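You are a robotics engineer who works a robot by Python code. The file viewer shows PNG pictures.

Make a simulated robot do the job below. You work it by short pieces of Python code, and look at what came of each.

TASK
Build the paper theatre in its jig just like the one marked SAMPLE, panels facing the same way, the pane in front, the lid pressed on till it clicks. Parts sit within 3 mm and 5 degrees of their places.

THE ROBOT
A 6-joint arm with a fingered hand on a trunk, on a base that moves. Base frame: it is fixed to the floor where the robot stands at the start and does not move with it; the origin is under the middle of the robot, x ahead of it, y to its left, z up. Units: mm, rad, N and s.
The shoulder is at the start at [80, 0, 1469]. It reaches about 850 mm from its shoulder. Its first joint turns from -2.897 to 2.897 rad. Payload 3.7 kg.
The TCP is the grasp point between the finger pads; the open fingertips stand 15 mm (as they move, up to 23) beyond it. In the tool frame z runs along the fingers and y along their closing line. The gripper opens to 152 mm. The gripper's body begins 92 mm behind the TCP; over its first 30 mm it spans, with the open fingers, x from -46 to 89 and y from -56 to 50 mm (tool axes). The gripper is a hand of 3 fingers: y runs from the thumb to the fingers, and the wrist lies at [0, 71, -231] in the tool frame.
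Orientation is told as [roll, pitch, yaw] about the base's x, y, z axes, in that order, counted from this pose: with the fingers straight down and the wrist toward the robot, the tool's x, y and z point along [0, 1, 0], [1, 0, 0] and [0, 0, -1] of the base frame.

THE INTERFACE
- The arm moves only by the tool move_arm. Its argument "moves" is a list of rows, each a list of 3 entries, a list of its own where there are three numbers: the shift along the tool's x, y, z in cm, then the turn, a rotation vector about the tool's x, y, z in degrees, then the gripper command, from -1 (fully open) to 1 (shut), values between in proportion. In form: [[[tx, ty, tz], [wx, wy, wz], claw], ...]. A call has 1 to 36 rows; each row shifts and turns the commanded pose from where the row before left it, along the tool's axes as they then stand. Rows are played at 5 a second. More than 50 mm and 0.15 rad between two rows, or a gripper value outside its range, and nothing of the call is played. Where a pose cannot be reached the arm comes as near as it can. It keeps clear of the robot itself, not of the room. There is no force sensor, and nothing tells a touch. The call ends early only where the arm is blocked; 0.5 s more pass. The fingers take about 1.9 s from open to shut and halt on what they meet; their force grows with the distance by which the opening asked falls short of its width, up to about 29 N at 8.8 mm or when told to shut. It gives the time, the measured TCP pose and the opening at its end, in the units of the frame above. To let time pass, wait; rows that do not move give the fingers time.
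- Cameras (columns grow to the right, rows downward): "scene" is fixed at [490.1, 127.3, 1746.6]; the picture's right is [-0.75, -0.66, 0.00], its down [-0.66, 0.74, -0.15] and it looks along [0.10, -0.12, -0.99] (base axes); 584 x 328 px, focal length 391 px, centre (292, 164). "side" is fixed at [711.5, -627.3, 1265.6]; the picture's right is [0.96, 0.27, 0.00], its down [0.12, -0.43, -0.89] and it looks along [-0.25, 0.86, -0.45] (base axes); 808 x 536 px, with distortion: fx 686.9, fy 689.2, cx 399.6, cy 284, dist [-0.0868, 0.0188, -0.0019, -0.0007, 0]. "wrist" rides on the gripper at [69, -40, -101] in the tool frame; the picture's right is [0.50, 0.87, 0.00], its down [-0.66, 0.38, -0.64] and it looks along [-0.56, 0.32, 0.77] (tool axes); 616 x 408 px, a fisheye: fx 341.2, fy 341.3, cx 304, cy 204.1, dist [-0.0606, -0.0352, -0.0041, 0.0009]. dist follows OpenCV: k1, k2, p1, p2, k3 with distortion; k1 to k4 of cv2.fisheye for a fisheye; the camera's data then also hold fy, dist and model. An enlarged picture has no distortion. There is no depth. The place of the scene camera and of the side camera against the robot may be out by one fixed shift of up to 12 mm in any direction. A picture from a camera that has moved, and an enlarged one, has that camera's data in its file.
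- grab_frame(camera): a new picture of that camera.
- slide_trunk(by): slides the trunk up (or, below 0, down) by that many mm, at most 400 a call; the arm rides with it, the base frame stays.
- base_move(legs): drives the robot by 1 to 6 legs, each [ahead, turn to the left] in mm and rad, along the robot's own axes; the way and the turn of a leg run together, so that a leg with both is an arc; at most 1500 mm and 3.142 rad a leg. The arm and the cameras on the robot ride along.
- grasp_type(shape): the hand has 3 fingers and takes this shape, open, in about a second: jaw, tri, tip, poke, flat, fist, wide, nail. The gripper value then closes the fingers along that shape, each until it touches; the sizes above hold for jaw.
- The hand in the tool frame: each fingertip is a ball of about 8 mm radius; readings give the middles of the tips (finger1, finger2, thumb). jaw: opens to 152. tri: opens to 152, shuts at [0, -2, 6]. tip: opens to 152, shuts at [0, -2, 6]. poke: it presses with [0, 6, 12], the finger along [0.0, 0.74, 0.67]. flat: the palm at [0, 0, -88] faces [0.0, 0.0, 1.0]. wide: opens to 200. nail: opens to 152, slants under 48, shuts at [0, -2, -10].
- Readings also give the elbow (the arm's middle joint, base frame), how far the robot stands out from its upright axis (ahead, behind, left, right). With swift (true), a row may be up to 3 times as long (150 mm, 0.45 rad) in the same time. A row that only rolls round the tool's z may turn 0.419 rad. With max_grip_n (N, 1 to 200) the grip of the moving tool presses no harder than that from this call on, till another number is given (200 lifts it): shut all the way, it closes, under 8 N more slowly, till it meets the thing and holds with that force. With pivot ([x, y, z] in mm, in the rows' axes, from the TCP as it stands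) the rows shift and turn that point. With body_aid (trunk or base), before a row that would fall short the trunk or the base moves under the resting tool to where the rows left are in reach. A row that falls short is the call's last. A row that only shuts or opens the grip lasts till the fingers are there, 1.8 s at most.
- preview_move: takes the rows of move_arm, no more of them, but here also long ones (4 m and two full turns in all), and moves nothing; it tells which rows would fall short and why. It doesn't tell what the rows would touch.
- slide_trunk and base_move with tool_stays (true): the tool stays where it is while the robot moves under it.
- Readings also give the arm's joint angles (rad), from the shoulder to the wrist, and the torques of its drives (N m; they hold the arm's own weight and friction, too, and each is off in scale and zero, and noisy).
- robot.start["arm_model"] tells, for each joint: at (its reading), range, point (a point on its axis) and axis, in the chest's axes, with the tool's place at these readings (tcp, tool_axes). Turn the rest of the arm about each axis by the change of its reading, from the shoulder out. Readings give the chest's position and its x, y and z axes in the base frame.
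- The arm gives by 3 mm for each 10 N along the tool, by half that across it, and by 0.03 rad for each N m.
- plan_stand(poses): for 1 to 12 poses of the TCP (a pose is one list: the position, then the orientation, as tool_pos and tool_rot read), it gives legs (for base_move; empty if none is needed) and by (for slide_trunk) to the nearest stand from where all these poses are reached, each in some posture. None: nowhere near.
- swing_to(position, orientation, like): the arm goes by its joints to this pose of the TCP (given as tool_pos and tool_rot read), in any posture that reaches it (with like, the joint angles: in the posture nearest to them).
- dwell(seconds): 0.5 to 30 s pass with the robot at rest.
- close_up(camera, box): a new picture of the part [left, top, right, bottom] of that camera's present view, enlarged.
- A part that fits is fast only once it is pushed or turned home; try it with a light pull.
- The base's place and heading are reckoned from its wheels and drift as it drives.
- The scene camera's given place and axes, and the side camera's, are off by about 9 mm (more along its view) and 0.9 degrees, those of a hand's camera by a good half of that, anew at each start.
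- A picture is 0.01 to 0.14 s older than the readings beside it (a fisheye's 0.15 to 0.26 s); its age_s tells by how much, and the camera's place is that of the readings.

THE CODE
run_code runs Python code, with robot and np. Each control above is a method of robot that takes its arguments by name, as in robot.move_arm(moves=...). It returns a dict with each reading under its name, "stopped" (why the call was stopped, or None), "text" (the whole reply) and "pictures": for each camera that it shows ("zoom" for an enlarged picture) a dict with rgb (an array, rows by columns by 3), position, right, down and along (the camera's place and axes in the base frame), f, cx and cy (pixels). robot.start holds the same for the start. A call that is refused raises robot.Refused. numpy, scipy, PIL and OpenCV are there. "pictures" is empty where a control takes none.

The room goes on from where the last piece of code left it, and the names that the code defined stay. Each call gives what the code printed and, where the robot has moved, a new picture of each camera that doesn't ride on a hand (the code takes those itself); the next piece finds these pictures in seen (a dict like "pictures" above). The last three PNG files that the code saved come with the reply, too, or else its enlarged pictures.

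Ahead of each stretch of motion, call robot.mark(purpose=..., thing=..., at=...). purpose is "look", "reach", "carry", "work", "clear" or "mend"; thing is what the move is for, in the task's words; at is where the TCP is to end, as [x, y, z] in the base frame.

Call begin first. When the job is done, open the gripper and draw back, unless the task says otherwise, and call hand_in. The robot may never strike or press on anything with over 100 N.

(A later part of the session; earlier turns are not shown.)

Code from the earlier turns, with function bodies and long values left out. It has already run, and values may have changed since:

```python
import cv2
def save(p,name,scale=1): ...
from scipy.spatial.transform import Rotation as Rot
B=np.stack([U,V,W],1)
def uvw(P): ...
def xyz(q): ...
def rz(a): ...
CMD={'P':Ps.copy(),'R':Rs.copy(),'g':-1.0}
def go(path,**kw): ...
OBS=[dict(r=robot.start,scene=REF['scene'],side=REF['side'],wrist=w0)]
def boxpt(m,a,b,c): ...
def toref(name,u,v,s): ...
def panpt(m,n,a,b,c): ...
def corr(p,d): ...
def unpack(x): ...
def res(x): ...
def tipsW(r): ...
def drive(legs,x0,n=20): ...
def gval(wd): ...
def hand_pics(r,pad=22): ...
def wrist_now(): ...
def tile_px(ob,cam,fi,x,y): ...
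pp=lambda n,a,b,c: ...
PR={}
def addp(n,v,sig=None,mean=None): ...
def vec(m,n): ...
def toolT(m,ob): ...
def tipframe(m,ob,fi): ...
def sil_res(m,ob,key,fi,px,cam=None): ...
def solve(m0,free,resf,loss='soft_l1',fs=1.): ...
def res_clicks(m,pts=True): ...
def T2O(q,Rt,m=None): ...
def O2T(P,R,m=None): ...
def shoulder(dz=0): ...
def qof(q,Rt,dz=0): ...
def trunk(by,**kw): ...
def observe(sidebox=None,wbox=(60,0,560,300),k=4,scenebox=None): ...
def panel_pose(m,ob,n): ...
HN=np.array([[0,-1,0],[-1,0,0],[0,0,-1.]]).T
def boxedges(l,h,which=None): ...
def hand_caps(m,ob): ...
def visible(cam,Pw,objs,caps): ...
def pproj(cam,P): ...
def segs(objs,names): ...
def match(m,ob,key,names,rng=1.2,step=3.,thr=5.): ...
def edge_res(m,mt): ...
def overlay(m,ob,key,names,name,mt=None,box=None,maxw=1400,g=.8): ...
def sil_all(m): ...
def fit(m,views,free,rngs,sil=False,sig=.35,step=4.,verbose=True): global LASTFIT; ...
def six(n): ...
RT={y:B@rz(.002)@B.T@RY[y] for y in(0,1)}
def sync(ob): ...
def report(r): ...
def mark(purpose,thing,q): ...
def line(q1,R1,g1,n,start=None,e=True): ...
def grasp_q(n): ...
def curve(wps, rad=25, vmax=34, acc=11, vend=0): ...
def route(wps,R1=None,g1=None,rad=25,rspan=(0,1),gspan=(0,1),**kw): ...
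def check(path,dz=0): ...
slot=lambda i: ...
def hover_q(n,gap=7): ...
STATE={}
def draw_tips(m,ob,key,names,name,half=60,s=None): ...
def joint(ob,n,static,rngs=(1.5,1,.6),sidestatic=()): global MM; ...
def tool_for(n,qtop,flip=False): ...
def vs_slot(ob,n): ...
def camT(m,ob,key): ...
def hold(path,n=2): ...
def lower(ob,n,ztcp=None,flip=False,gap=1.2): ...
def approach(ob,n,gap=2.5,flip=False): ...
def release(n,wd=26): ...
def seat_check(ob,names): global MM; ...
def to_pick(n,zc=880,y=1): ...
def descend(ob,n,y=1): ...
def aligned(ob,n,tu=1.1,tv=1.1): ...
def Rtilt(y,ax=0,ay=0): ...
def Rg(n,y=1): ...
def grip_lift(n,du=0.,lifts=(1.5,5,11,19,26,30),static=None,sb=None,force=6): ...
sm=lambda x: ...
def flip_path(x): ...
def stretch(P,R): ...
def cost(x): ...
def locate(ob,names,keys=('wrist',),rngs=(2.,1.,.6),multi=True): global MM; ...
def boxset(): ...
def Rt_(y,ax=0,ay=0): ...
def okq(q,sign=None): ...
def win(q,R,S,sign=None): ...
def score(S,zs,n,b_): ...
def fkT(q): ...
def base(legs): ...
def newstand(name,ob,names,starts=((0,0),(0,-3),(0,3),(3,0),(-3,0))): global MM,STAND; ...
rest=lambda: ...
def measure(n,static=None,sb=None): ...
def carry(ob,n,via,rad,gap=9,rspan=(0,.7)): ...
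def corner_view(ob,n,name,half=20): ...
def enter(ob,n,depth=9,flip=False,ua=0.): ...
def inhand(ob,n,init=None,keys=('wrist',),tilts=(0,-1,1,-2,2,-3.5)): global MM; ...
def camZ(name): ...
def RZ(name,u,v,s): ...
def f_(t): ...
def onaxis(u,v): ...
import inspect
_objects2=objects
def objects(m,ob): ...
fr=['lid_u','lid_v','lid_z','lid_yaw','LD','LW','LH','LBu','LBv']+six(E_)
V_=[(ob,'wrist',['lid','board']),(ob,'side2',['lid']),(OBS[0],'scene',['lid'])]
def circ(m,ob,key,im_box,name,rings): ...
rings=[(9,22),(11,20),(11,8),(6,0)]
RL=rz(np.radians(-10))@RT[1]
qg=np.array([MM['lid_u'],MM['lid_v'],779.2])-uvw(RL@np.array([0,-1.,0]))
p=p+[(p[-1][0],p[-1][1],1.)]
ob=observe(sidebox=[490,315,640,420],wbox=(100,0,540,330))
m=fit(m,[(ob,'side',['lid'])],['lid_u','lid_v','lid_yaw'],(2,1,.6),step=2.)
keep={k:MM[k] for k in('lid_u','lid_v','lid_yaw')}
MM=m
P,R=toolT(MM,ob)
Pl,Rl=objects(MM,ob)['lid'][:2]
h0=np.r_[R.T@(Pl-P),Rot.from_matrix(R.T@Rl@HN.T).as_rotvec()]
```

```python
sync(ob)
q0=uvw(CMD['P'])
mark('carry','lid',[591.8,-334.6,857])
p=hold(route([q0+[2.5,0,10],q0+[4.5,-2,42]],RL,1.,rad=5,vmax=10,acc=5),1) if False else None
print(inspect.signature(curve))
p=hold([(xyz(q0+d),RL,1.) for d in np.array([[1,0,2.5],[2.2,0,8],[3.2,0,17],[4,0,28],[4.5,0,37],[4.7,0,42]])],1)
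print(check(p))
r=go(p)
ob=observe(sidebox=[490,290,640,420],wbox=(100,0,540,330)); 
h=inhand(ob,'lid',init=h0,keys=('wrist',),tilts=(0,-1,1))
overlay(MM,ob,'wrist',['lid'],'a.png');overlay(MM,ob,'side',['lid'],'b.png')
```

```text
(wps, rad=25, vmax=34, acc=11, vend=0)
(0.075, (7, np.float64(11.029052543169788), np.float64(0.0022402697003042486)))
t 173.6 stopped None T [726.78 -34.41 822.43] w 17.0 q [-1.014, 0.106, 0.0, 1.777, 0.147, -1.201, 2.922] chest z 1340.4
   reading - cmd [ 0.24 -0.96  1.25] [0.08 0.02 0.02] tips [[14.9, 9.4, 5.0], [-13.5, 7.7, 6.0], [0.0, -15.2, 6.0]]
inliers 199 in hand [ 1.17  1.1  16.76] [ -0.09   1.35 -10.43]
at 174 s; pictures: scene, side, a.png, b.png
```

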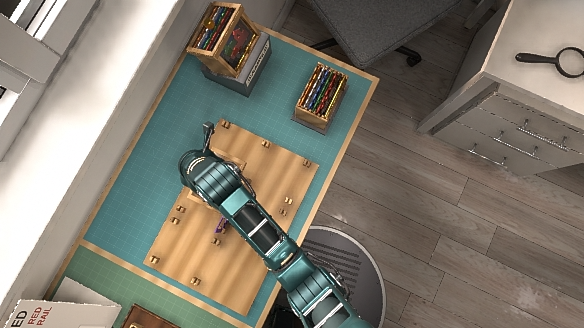

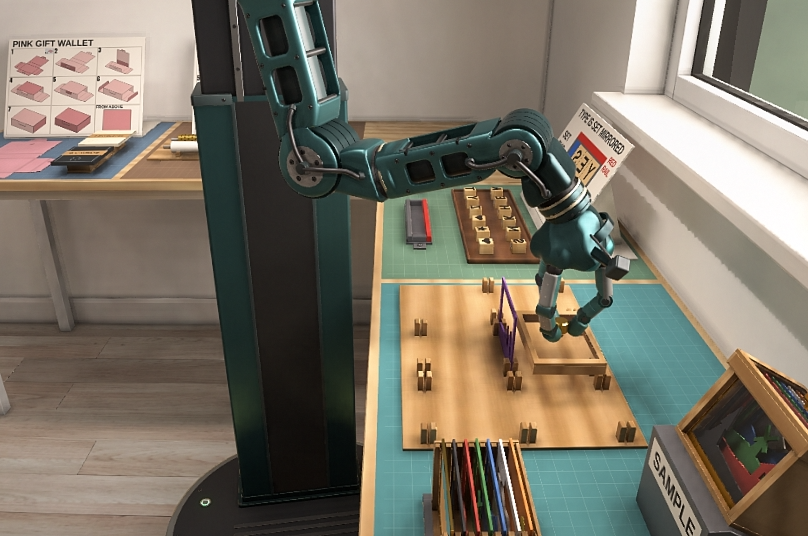

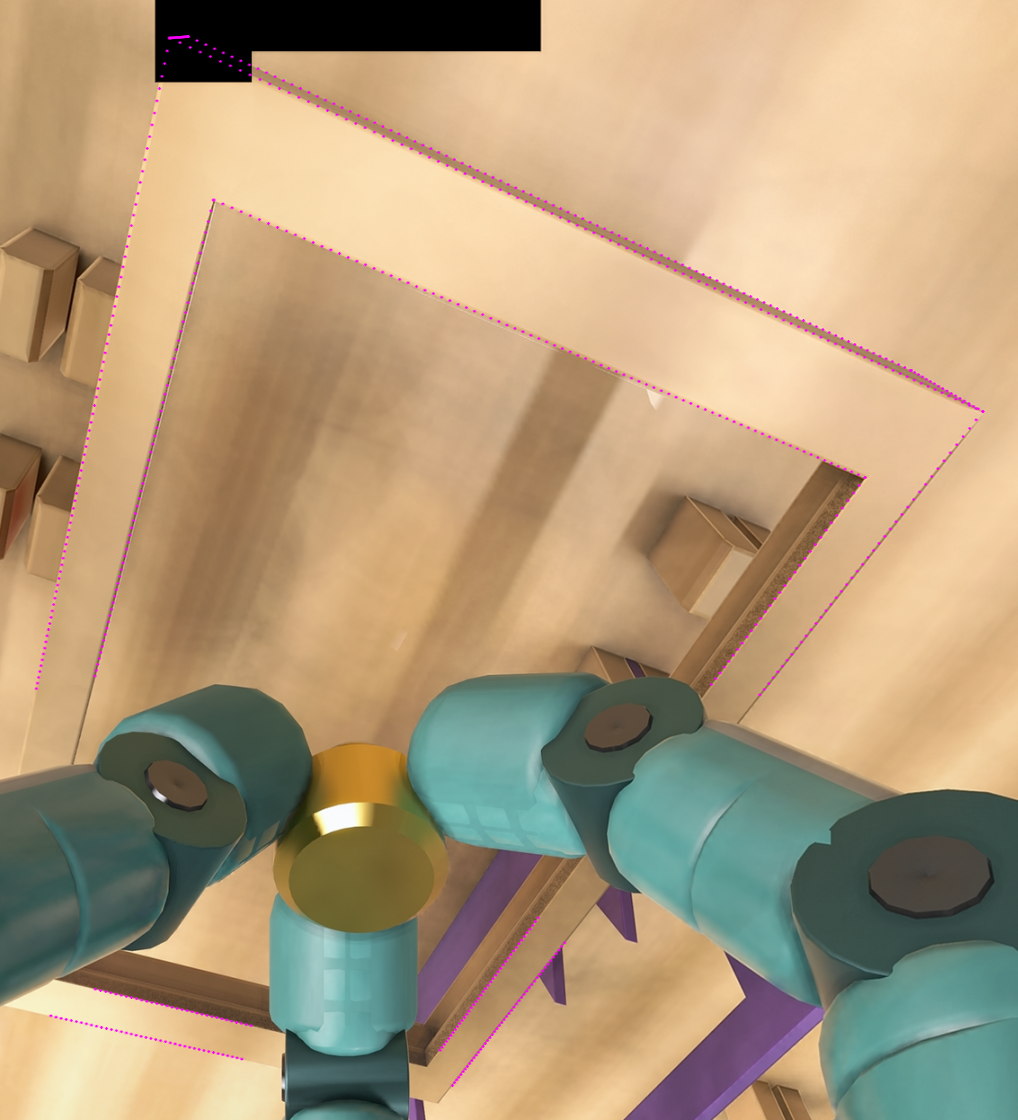

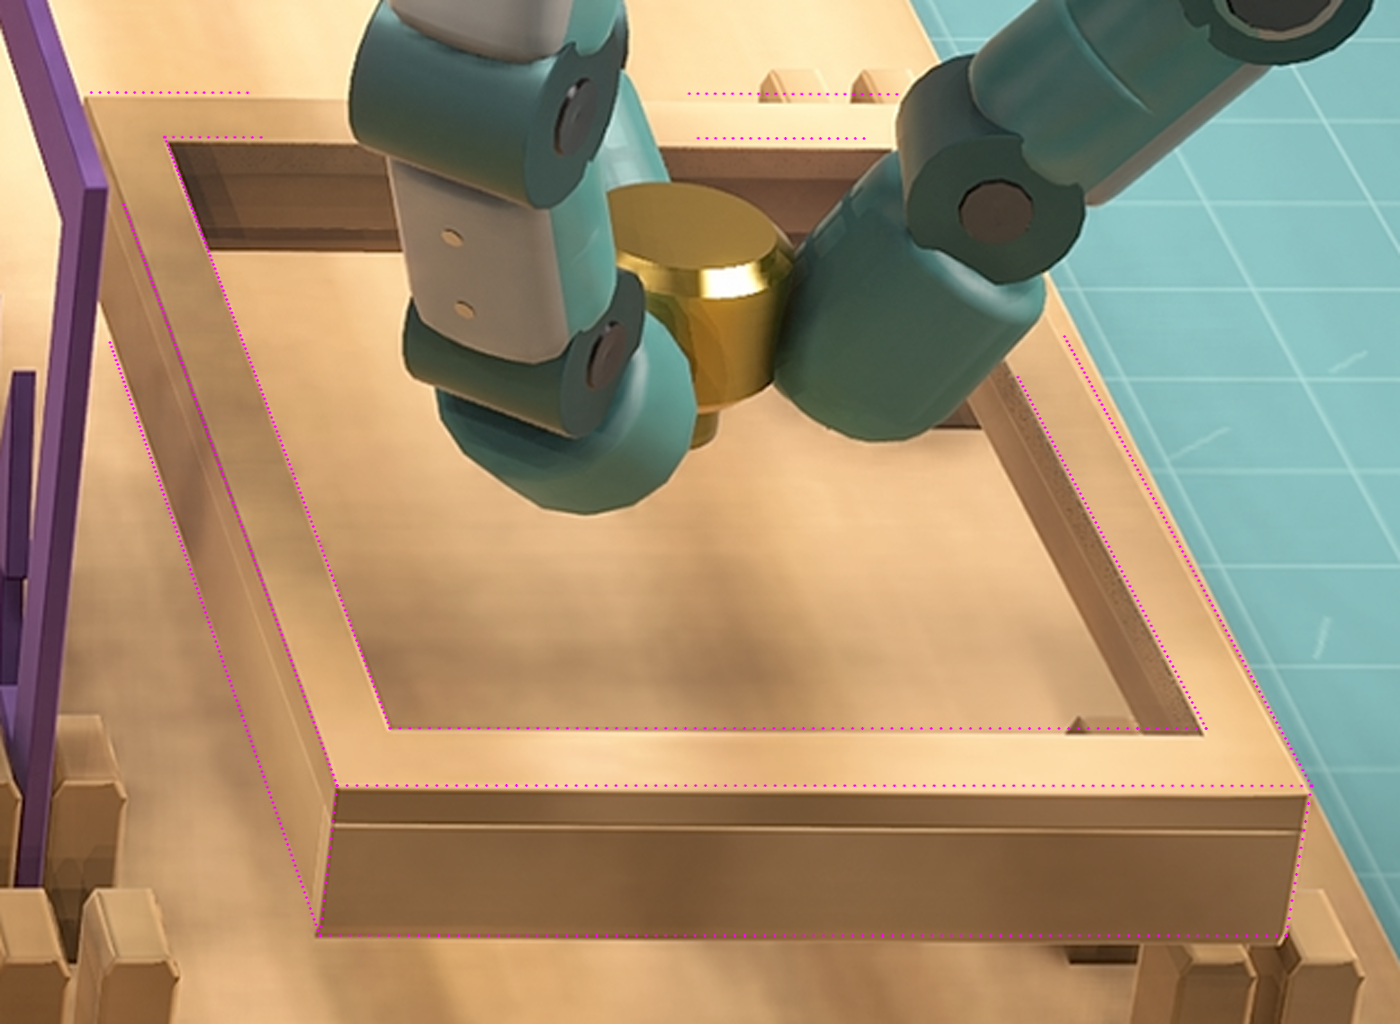

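```python
h=joint(ob,'lid',['board'])
sync(ob)
ctr=boxpt(MM,MM['D']/2,0,0); print(ctr)
qt,Rt=tool_for('lid',[ctr[0],ctr[1],861.5]); print(qt,np.degrees(Rot.from_matrix(Rt@RL.T).as_rotvec())@B)
q0=uvw(CMD['P'])
p=hold(route([[q0[0]+2,-60,880],[q0[0]-8,-140,900],[qt[0]+6,qt[1]+9,900],qt],Rt,1.,rad=25,rspan=(.2,.8),vmax=30,acc=9))
print(check(p))
for P,R,g in p: print(uvw(P))
```

```text
view 58 wrist {'lid': (140, 0.03), 'board': (19, 0.19)}
  view 58 side {'lid': (190, 0.14)}
tool [726.77 -34.4  821.61] minus cmd [ 0.23 -0.95  0.44] [-0.02  0.01 -0.04]
in hand [ 1.12  0.87 16.67] [ -0.56   1.41 -10.38]
[ 591.7  -334.58  829.07]
[ 592.56 -334.03  878.2 ] [ 1.36 -0.68 -0.42]
(0.082, (18, np.float64(28.795104699044384), np.float64(0.003489139461959677)))
[727.04 -37.87 829.52]
[727.58 -44.8  845.34]
[728.13 -56.51 868.37]
[726.3  -79.61 884.71]
[ 722.86 -107.29  891.82]
[ 717.59 -134.88  897.85]
[ 705.3  -160.71  900.  ]
[ 689.62 -184.86  900.  ]
[ 673.93 -209.01  900.  ]
[ 658.25 -233.15  900.  ]
[ 642.56 -257.3   900.  ]
[ 626.87 -281.45  900.  ]
[ 611.18 -305.59  899.93]
[ 599.38 -323.69  893.44]
[ 594.05 -331.78  883.12]
[ 592.56 -334.03  878.2 ]
[ 592.56 -334.03  878.2 ]
[ 592.56 -334.03  878.2 ]
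at 174 s; pictures: none, as the robot has not moved
```

```python
mark('carry','lid',[qt[0],qt[1],857])
r=go(p)
ob=observe(sidebox=[405,380,580,536],wbox=(100,0,540,330),scenebox=[280,50,360,140])
h=inhand(ob,'lid',init=h,keys=('wrist',),tilts=(0,-1,1))
save(ob['wrist'],'a.png',.65); save(ob['side'],'b.png',1.2); save(ob['scene'],'c.png',1.5)
```

```text
t 177.5 stopped None T [ 591.67 -336.37  876.37] w 17.6 q [-0.204, 0.525, 0.0, 1.346, 0.604, -1.482, 2.199] chest z 1340.4
   reading - cmd [-0.89 -2.34 -1.83] [-0.05 -0.22  0.11] tips [[14.9, 9.4, 5.0], [-13.5, 7.7, 6.0], [-0.3, -15.4, 6.4]]
inliers 174 in hand [ 1.19  0.93 16.7 ] [ -0.22   1.81 -10.45]
at 178 s; pictures: scene, side, a.png, b.png, c.png
```

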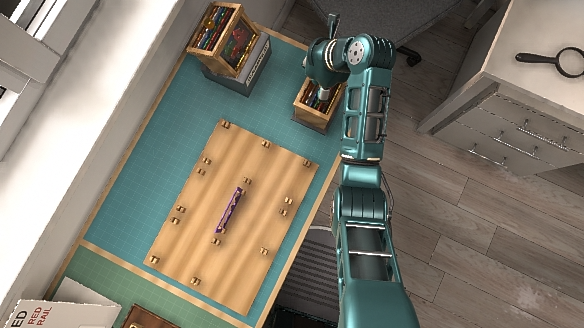

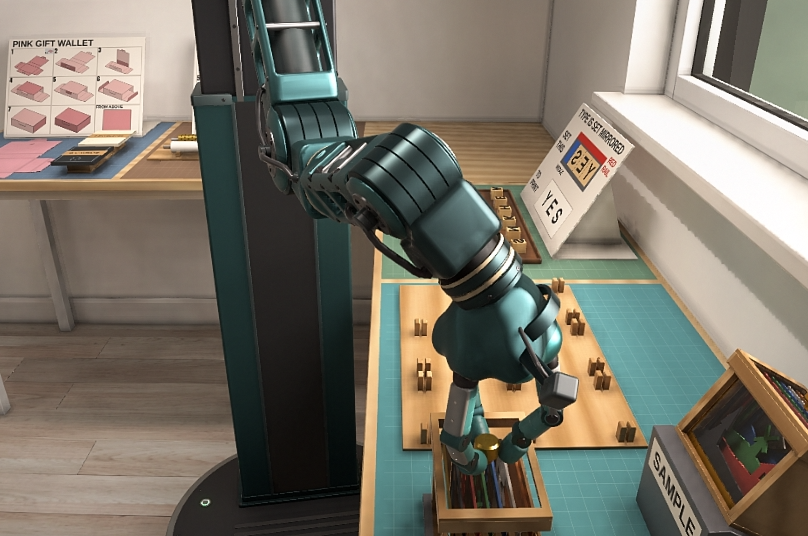

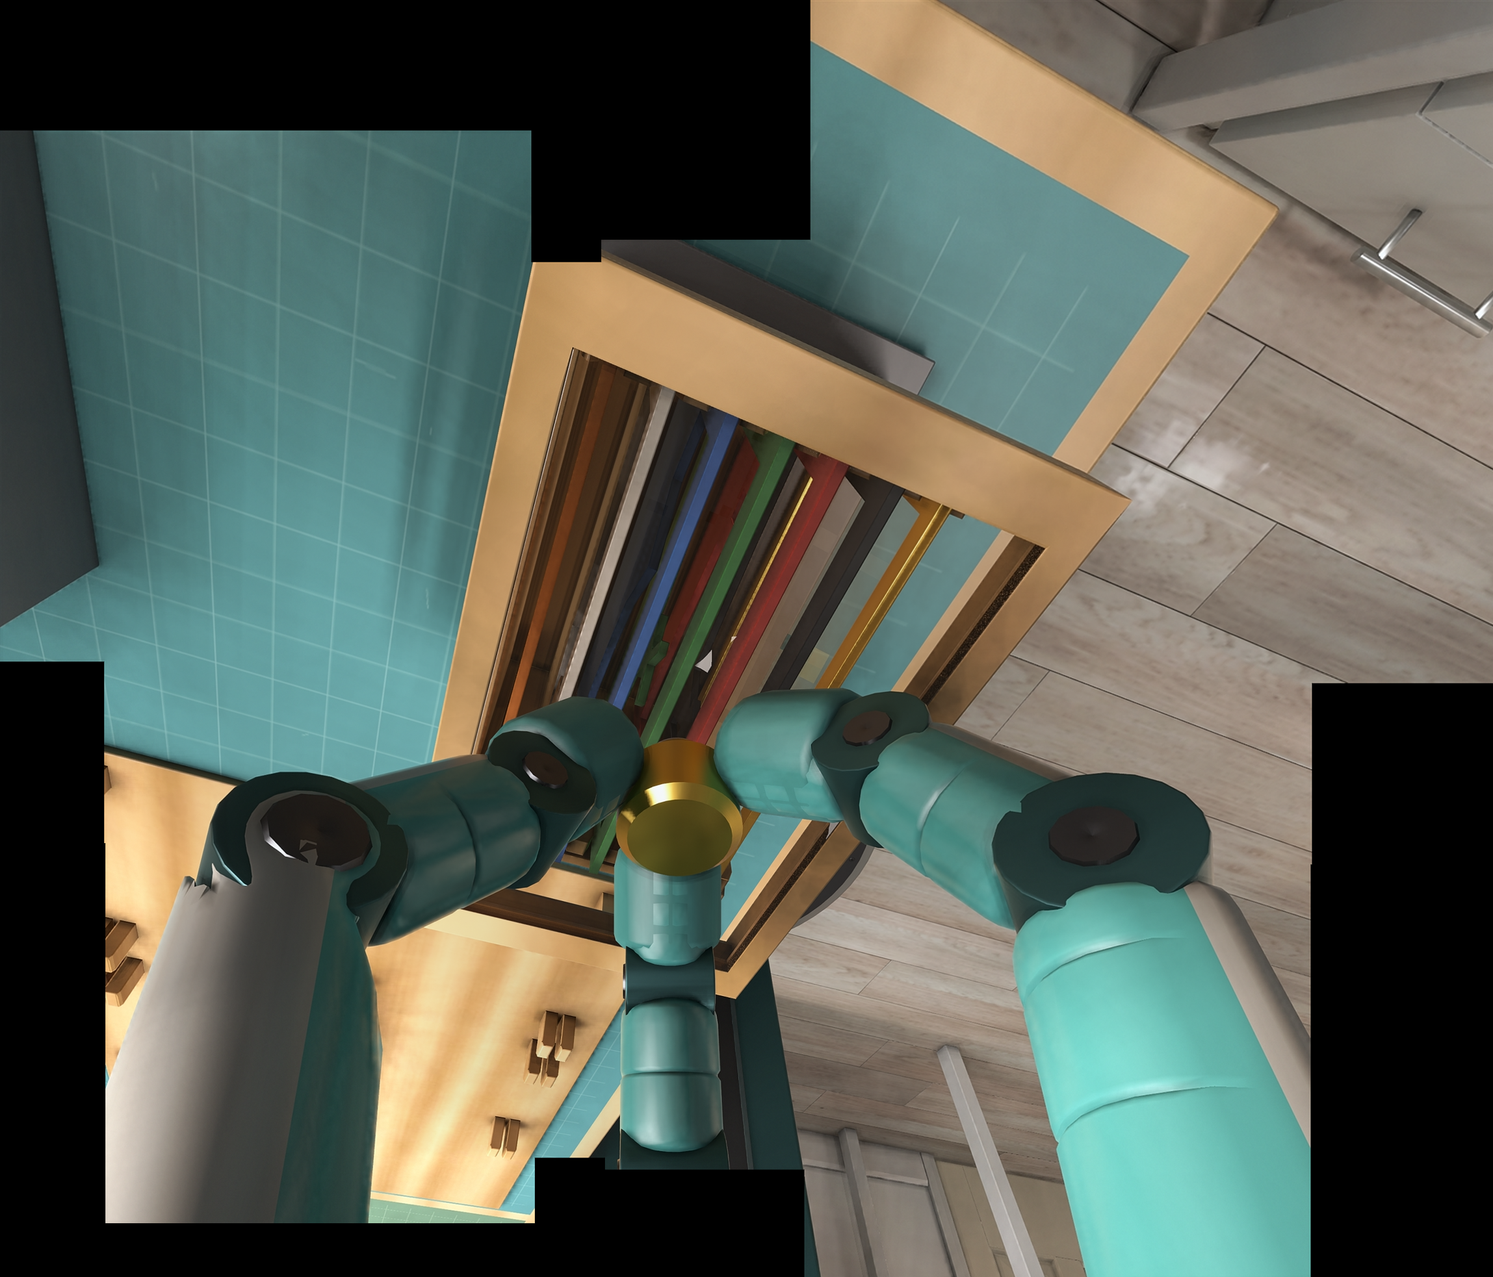

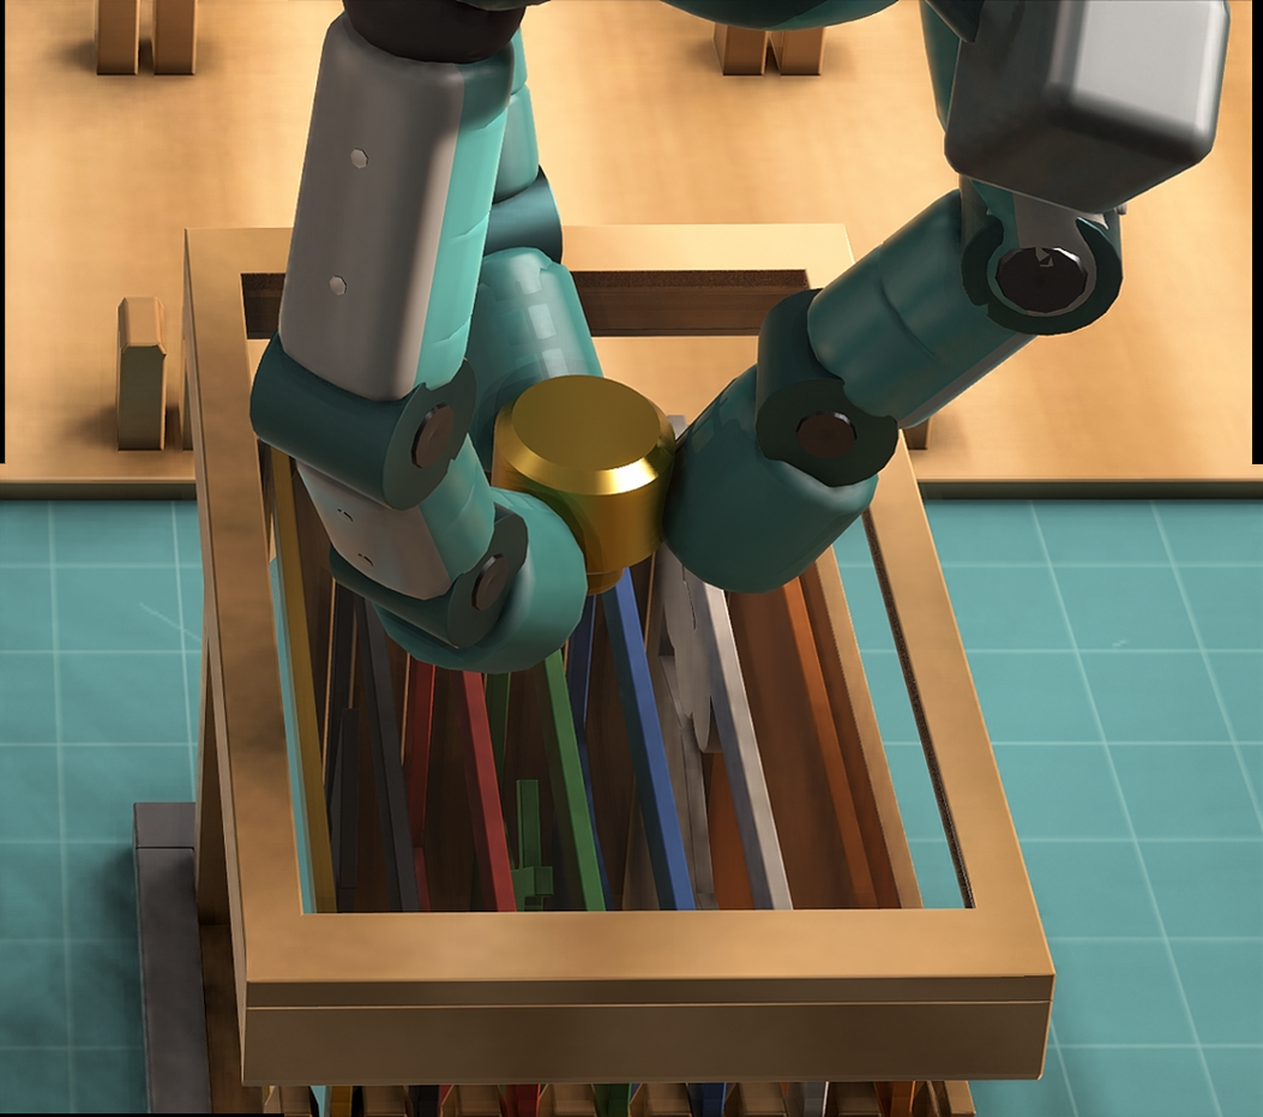

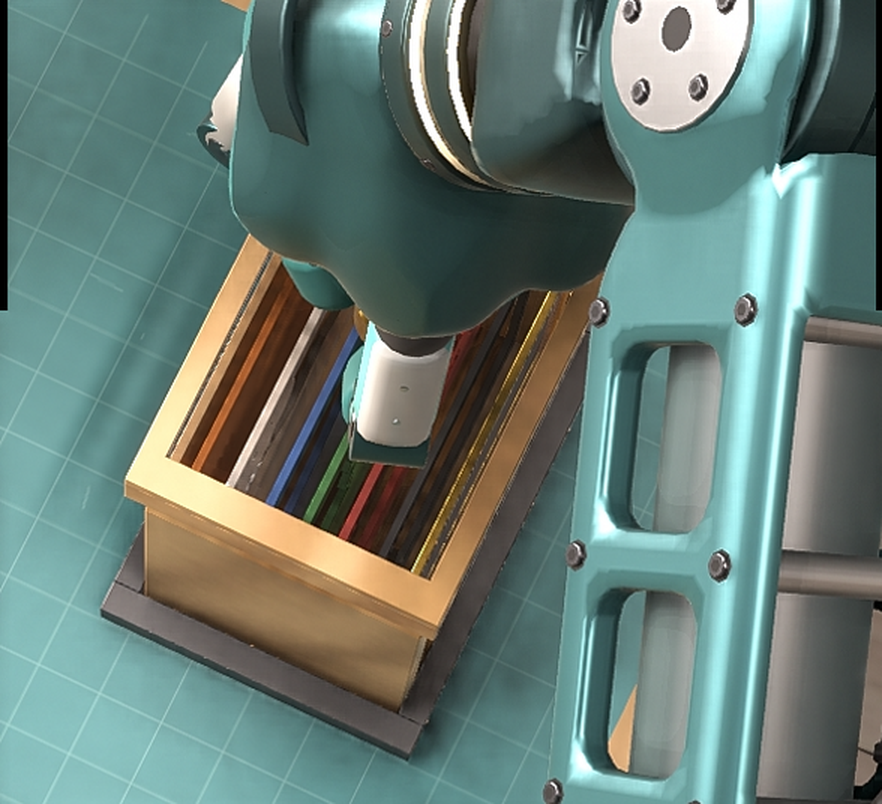

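```python
def objects(m,ob):
    o=_objects2(m,ob)
    P,R,E,S=o['lid']; a,b=m['LD'],m['LW']; ia,ib=a-m['LBu'],b-m['LBv']
    E=[e for e in boxedges((-a,-b,-m['LH']),(a,b,0))]+[e for e in boxedges((-ia,-ib,-1),(ia,ib,0)) if e[0][2]==0 and e[1][2]==0]
    LH=m['LH']
    S=[((-a,-b,-4),(-ia,b,0)),((ia,-b,-4),(a,b,0)),((-a,-b,-4),(a,-ib,0)),((-a,ib,-4),(a,b,0)),
       ((-a,-b,-LH),(-a+3.5,b,0)),((a-3.5,-b,-LH),(a,b,0)),((-a,-b,-LH),(a,-b+3.5,0)),((-a,b-3.5,-LH),(a,b,0)),((-11,-11,0),(11,11,22))]
    # bottom edges only where seen from outside: handled by solids
    o['lid']=(P,R,E,S)
    return o
def lidrel(m,ob):
    P,R=objects(m,ob)['lid'][:2]; Rb=B@rz(m['byaw'])
    return np.r_[Rb.T@(P-B@boxpt(m,m['D']/2,0,0)),Rot.from_matrix(Rb.T@R).as_rotvec()]
def lidfix(ob,s0,keys=('side','scene'),rngs=(2,1.2,.7,.5)):
    o2=dict(ob); o2['state']={**ob['state'],'lid':('on',)}
    m=dict(MM); m.update(zip(six('Slid'),s0))
    m=fit(m,[(o2,k,['lid']) for k in keys],six('Slid'),rngs,step=2.)
    s=vec(m,'Slid'); print('lid vs box (fixed cams)',s[:3],np.degrees(s[3:])); return m,o2,s
s0=lidrel(MM,ob); print(s0[:3],np.degrees(s0[3:]))
m,o2,s=lidfix(ob,s0)
overlay(m,o2,'side',['lid'],'a.png');overlay(m,o2,'scene',['lid'],'b.png')
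pans=[n for n in STATE if n!='lid']
locate(ob,['box']+pans+['board'])
tag=STATE['lid'][1]
MM=fit(MM,[(ob,'wrist',['box','lid']+pans),(ob,'side',['lid']),(ob,'scene',['lid'])],six('E%d_'%ob['id'])+six(tag),(1.2,.8,.5),step=2.5)
s1=lidrel(MM,ob); print('joint',s1[:3],np.degrees(s1[3:])); P,R=toolT(MM,ob); print(uvw(P),uvw(P-CMD['P']),vec(MM,tag))
overlay(MM,ob,'wrist',['lid','box']+pans,'c.png')
```

```text
[-0.89 -2.41 30.56] [-0.47 -0.53  0.17]
  view 59 side {'lid': (175, 0.12)}
  view 59 scene {'lid': (118, 0.17)}
lid vs box (fixed cams) [-0.56 -2.17 32.54] [-0.52 -0.33 -0.06]
inl 188 tool by sight [ 592.13 -336.79  876.88] minus cmd [-0.43 -2.76 -1.32] [-0.08 -0.19  0.02] E [ 0.46 -0.42  0.51]
  view 59 wrist {'green': (36, 0.05), 'box': (38, 0.22), 'black': (18, 0.05), 'lid': (145, 0.04), 'white': (26, 0.06), 'blue': (24, 0.08), 'pane': (27, 0.25), 'orange': (28, 0.05), 'red': (24, 0.13)}
  view 59 side {'lid': (94, 0.04)}
  view 59 scene {'lid': (117, 0.2)}
joint [-0.35 -2.68 31.11] [-0.4  -0.32  0.02]
[ 592.12 -336.64  876.91] [-0.44 -2.61 -1.29] [ 1.18  0.83 16.7  -0.01  0.03 -0.18]
at 178 s; pictures: a.png, b.png, c.png
```

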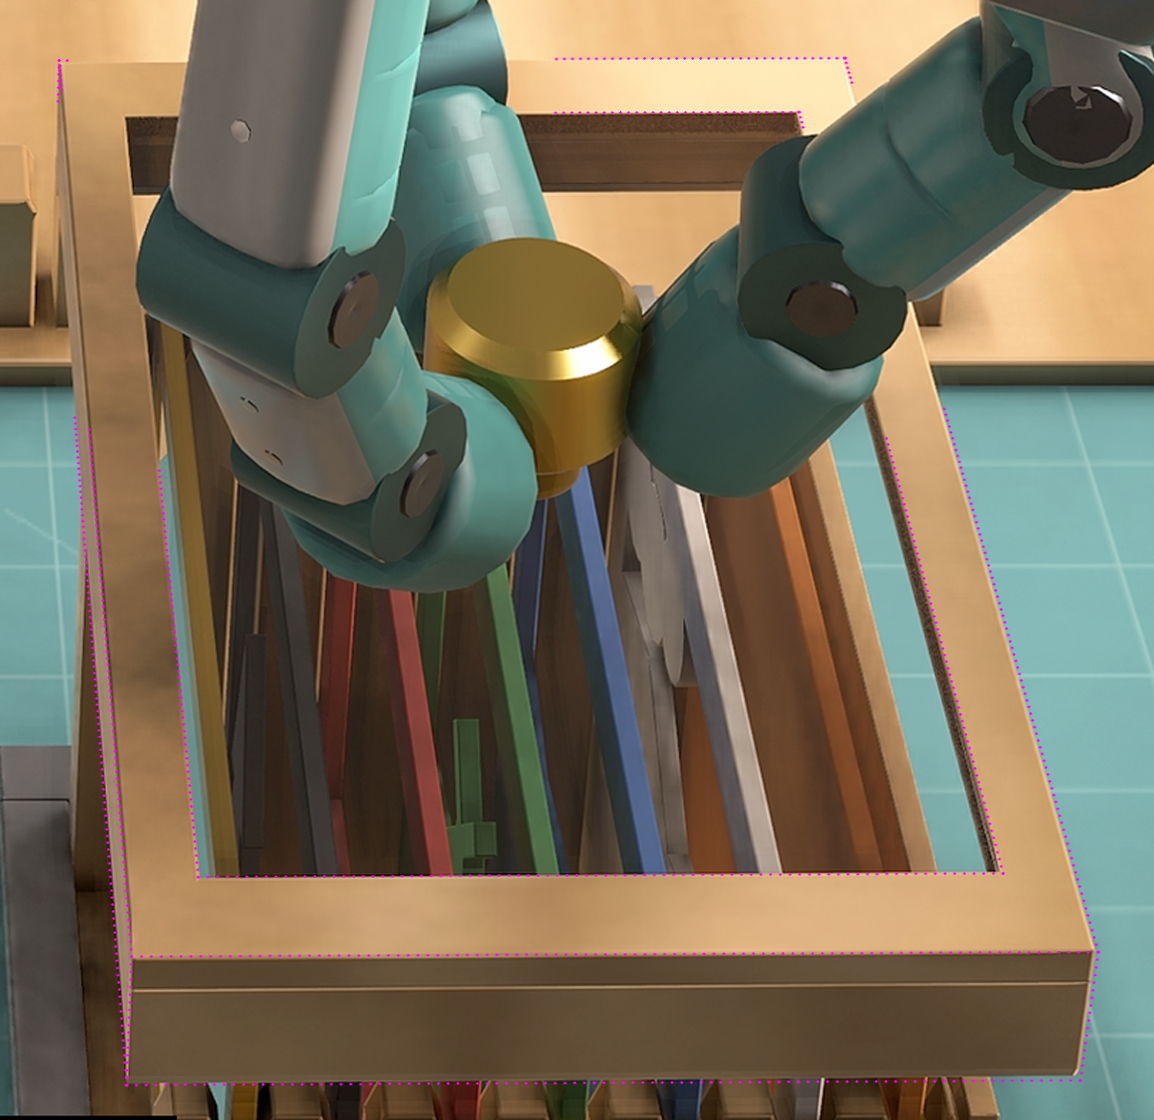

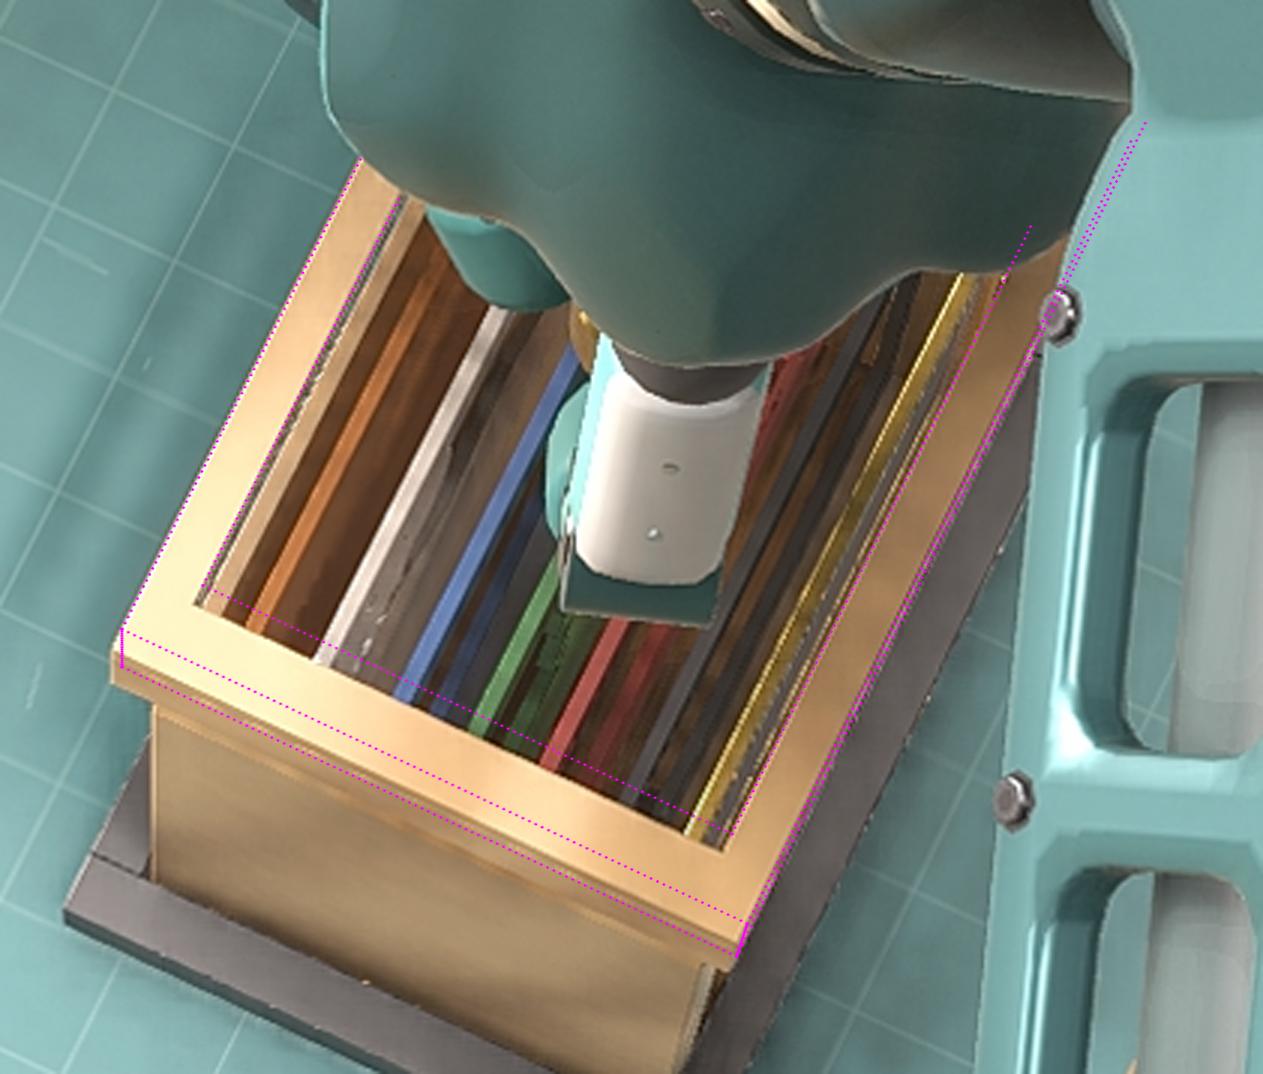

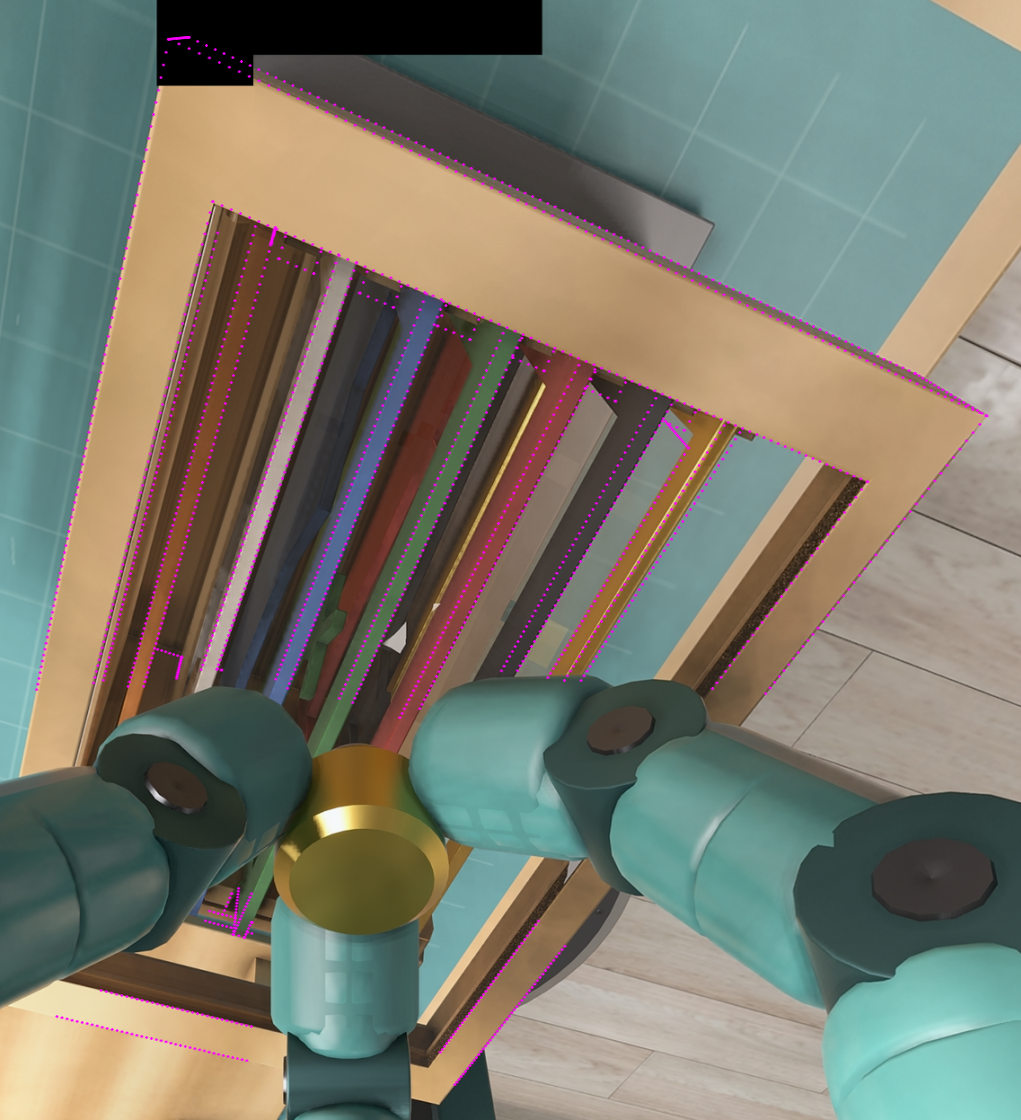

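```python
def lidbest(ob,s0,dvs=(0,1.5,3,-1.5),dzs=(0,),keys=('side','scene')):
    o2=dict(ob); o2['state']={**ob['state'],'lid':('on',)}; out=[]
    for dv in dvs:
      for dz in dzs:
        m=dict(MM); m.update(zip(six('Slid'),s0+np.array([0,dv,dz,0,0,0])))
        m=fit(m,[(o2,k,['lid']) for k in keys],six('Slid'),(1.5,1,.6),step=2.,verbose=False)
        sc=[int((np.abs(edge_res(m,match(m,o2,k,['lid'],.6,2.)))<.25).sum()) for k in keys]
        s=vec(m,'Slid'); print(dv,dz,sc,s[:3],np.degrees(s[3:])); out.append((sum(sc),m,s))
    b=max(out,key=lambda x:x[0]); return b[1],o2,b[2]
m,o2,s=lidbest(ob,s1,dzs=(0,-1.5))
overlay(m,o2,'side',['lid'],'a.png');overlay(m,o2,'scene',['lid'],'b.png')
```

```text
0 0 [113, 79] [-0.43 -2.6  31.79] [ 0.47 -0.17  0.05]
0 -1.5 [104, 73] [-0.22 -3.2  30.14] [-0.18 -0.51  0.03]
1.5 0 [175, 121] [-0.27  0.1  30.47] [-0.33 -0.51  0.01]
1.5 -1.5 [122, 123] [-0.22 -0.46 29.69] [-1.62 -0.41 -0.07]
3 0 [175, 121] [-0.27  0.1  30.46] [-0.33 -0.51  0.  ]
3 -1.5 [175, 121] [-0.27  0.1  30.46] [-0.33 -0.52  0.  ]
-1.5 0 [106, 84] [-0.36 -4.22 31.08] [-0.25 -0.35 -0.04]
-1.5 -1.5 [107, 87] [-0.34 -4.24 31.03] [-0.15 -0.26 -0.03]
at 178 s; pictures: a.png, b.png
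```

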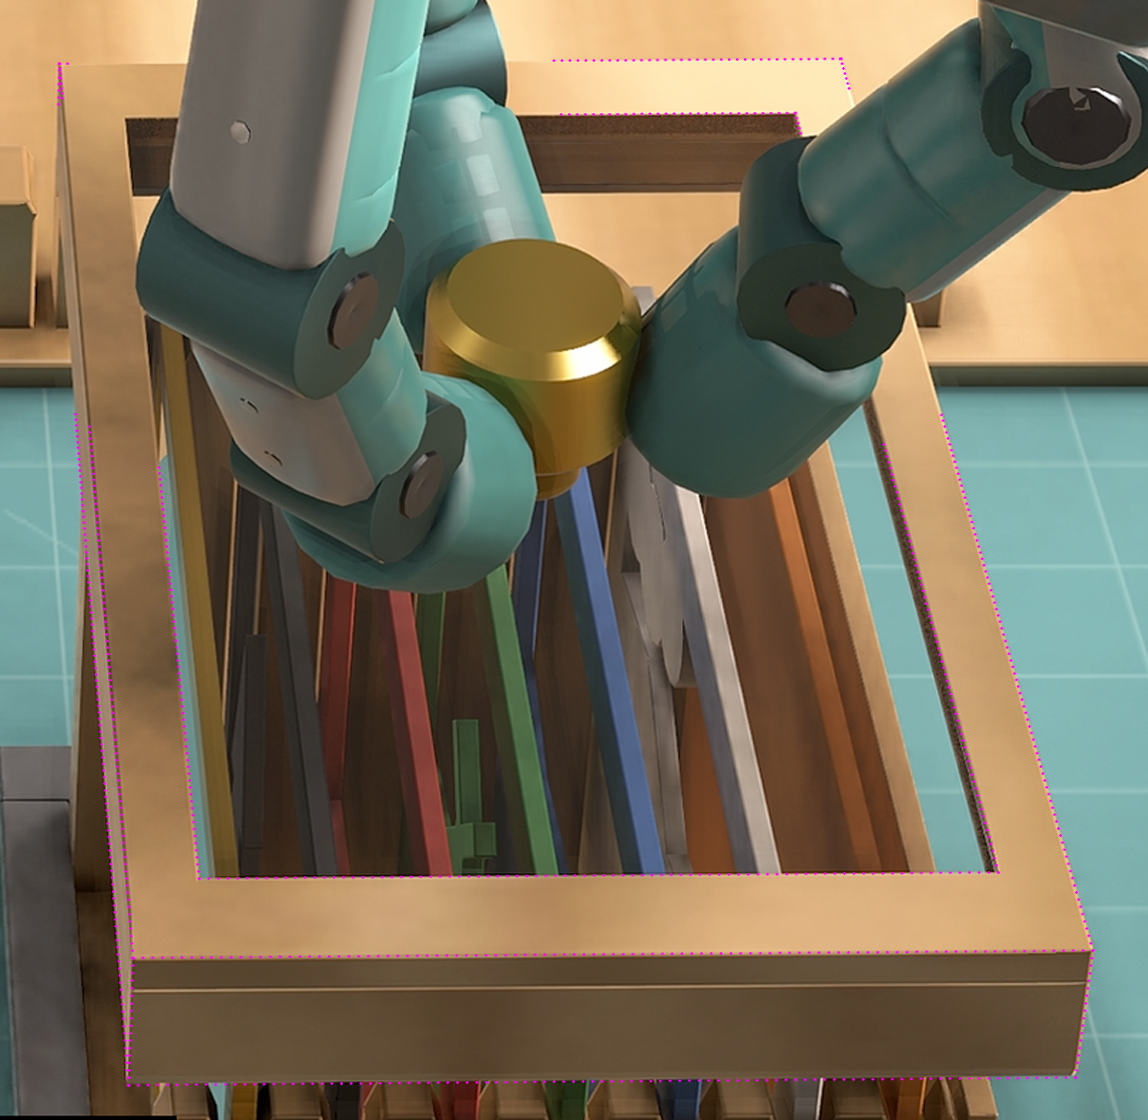

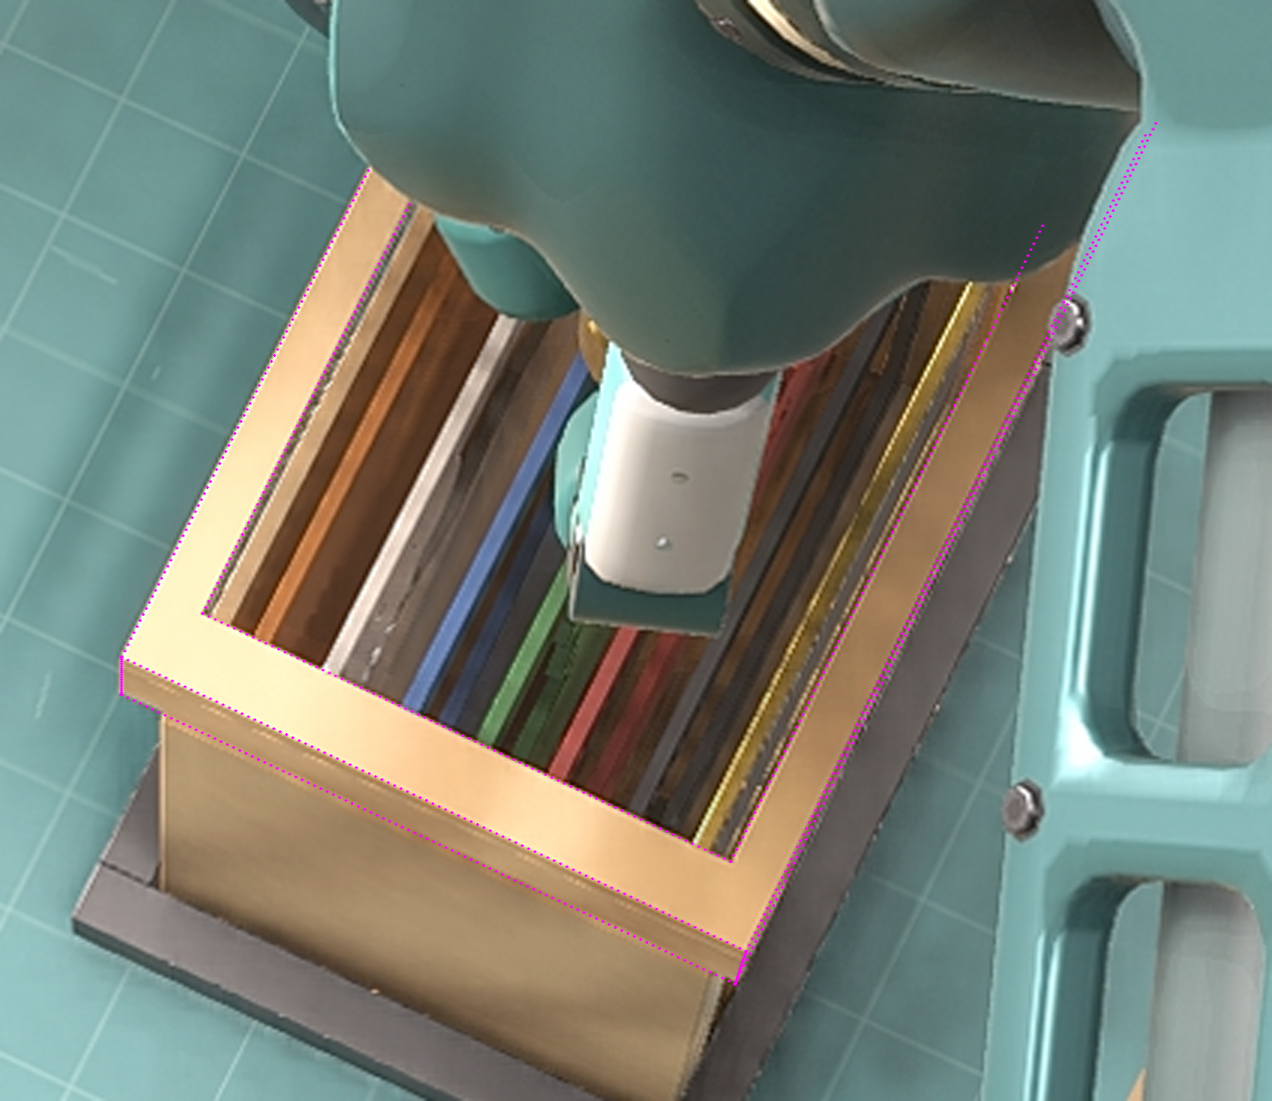

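```python
def adopt(ob,s):
    global MM
    cur=lidrel(MM,ob); d=B@(s[:3]-cur[:3]); E='E%d_'%ob['id']
    for j in range(3): MM[E+str(j)]+=d[j]; PR[E+str(j)]=(MM[E+str(j)],1.5)
    tag=ob['state']['lid'][1]
    MM=fit(MM,[(ob,'wrist',['box','lid']+pans),(ob,'side',['lid']),(ob,'scene',['lid'])],six(E)+six(tag),(.8,.5),step=2.5)
    s1=lidrel(MM,ob); P,R=toolT(MM,ob); h=vec(MM,tag)
    print('joint lid vs box',s1[:3],np.degrees(s1[3:]),'tool',uvw(P),'-cmd',uvw(P-CMD['P']),'in hand',h[:3],np.degrees(h[3:])); return s1
s1=adopt(ob,s)
overlay(MM,ob,'wrist',['lid','box']+pans,'c.png')
```

```text
view 59 wrist {'green': (29, 0.04), 'box': (37, 0.18), 'black': (18, 0.1), 'lid': (145, 0.04), 'white': (24, 0.05), 'blue': (24, 0.05), 'pane': (26, 0.28), 'orange': (27, 0.08), 'red': (23, 0.06)}
  view 59 side {'lid': (174, 0.09)}
  view 59 scene {'lid': (165, 0.16)}
joint lid vs box [-0.3   0.11 30.54] [-0.3  -0.33  0.04] tool [ 592.12 -333.83  876.48] -cmd [-0.44  0.19 -1.72] in hand [ 1.18  0.77 16.84] [ -0.39   1.66 -10.42]
at 178 s; pictures: c.png
```

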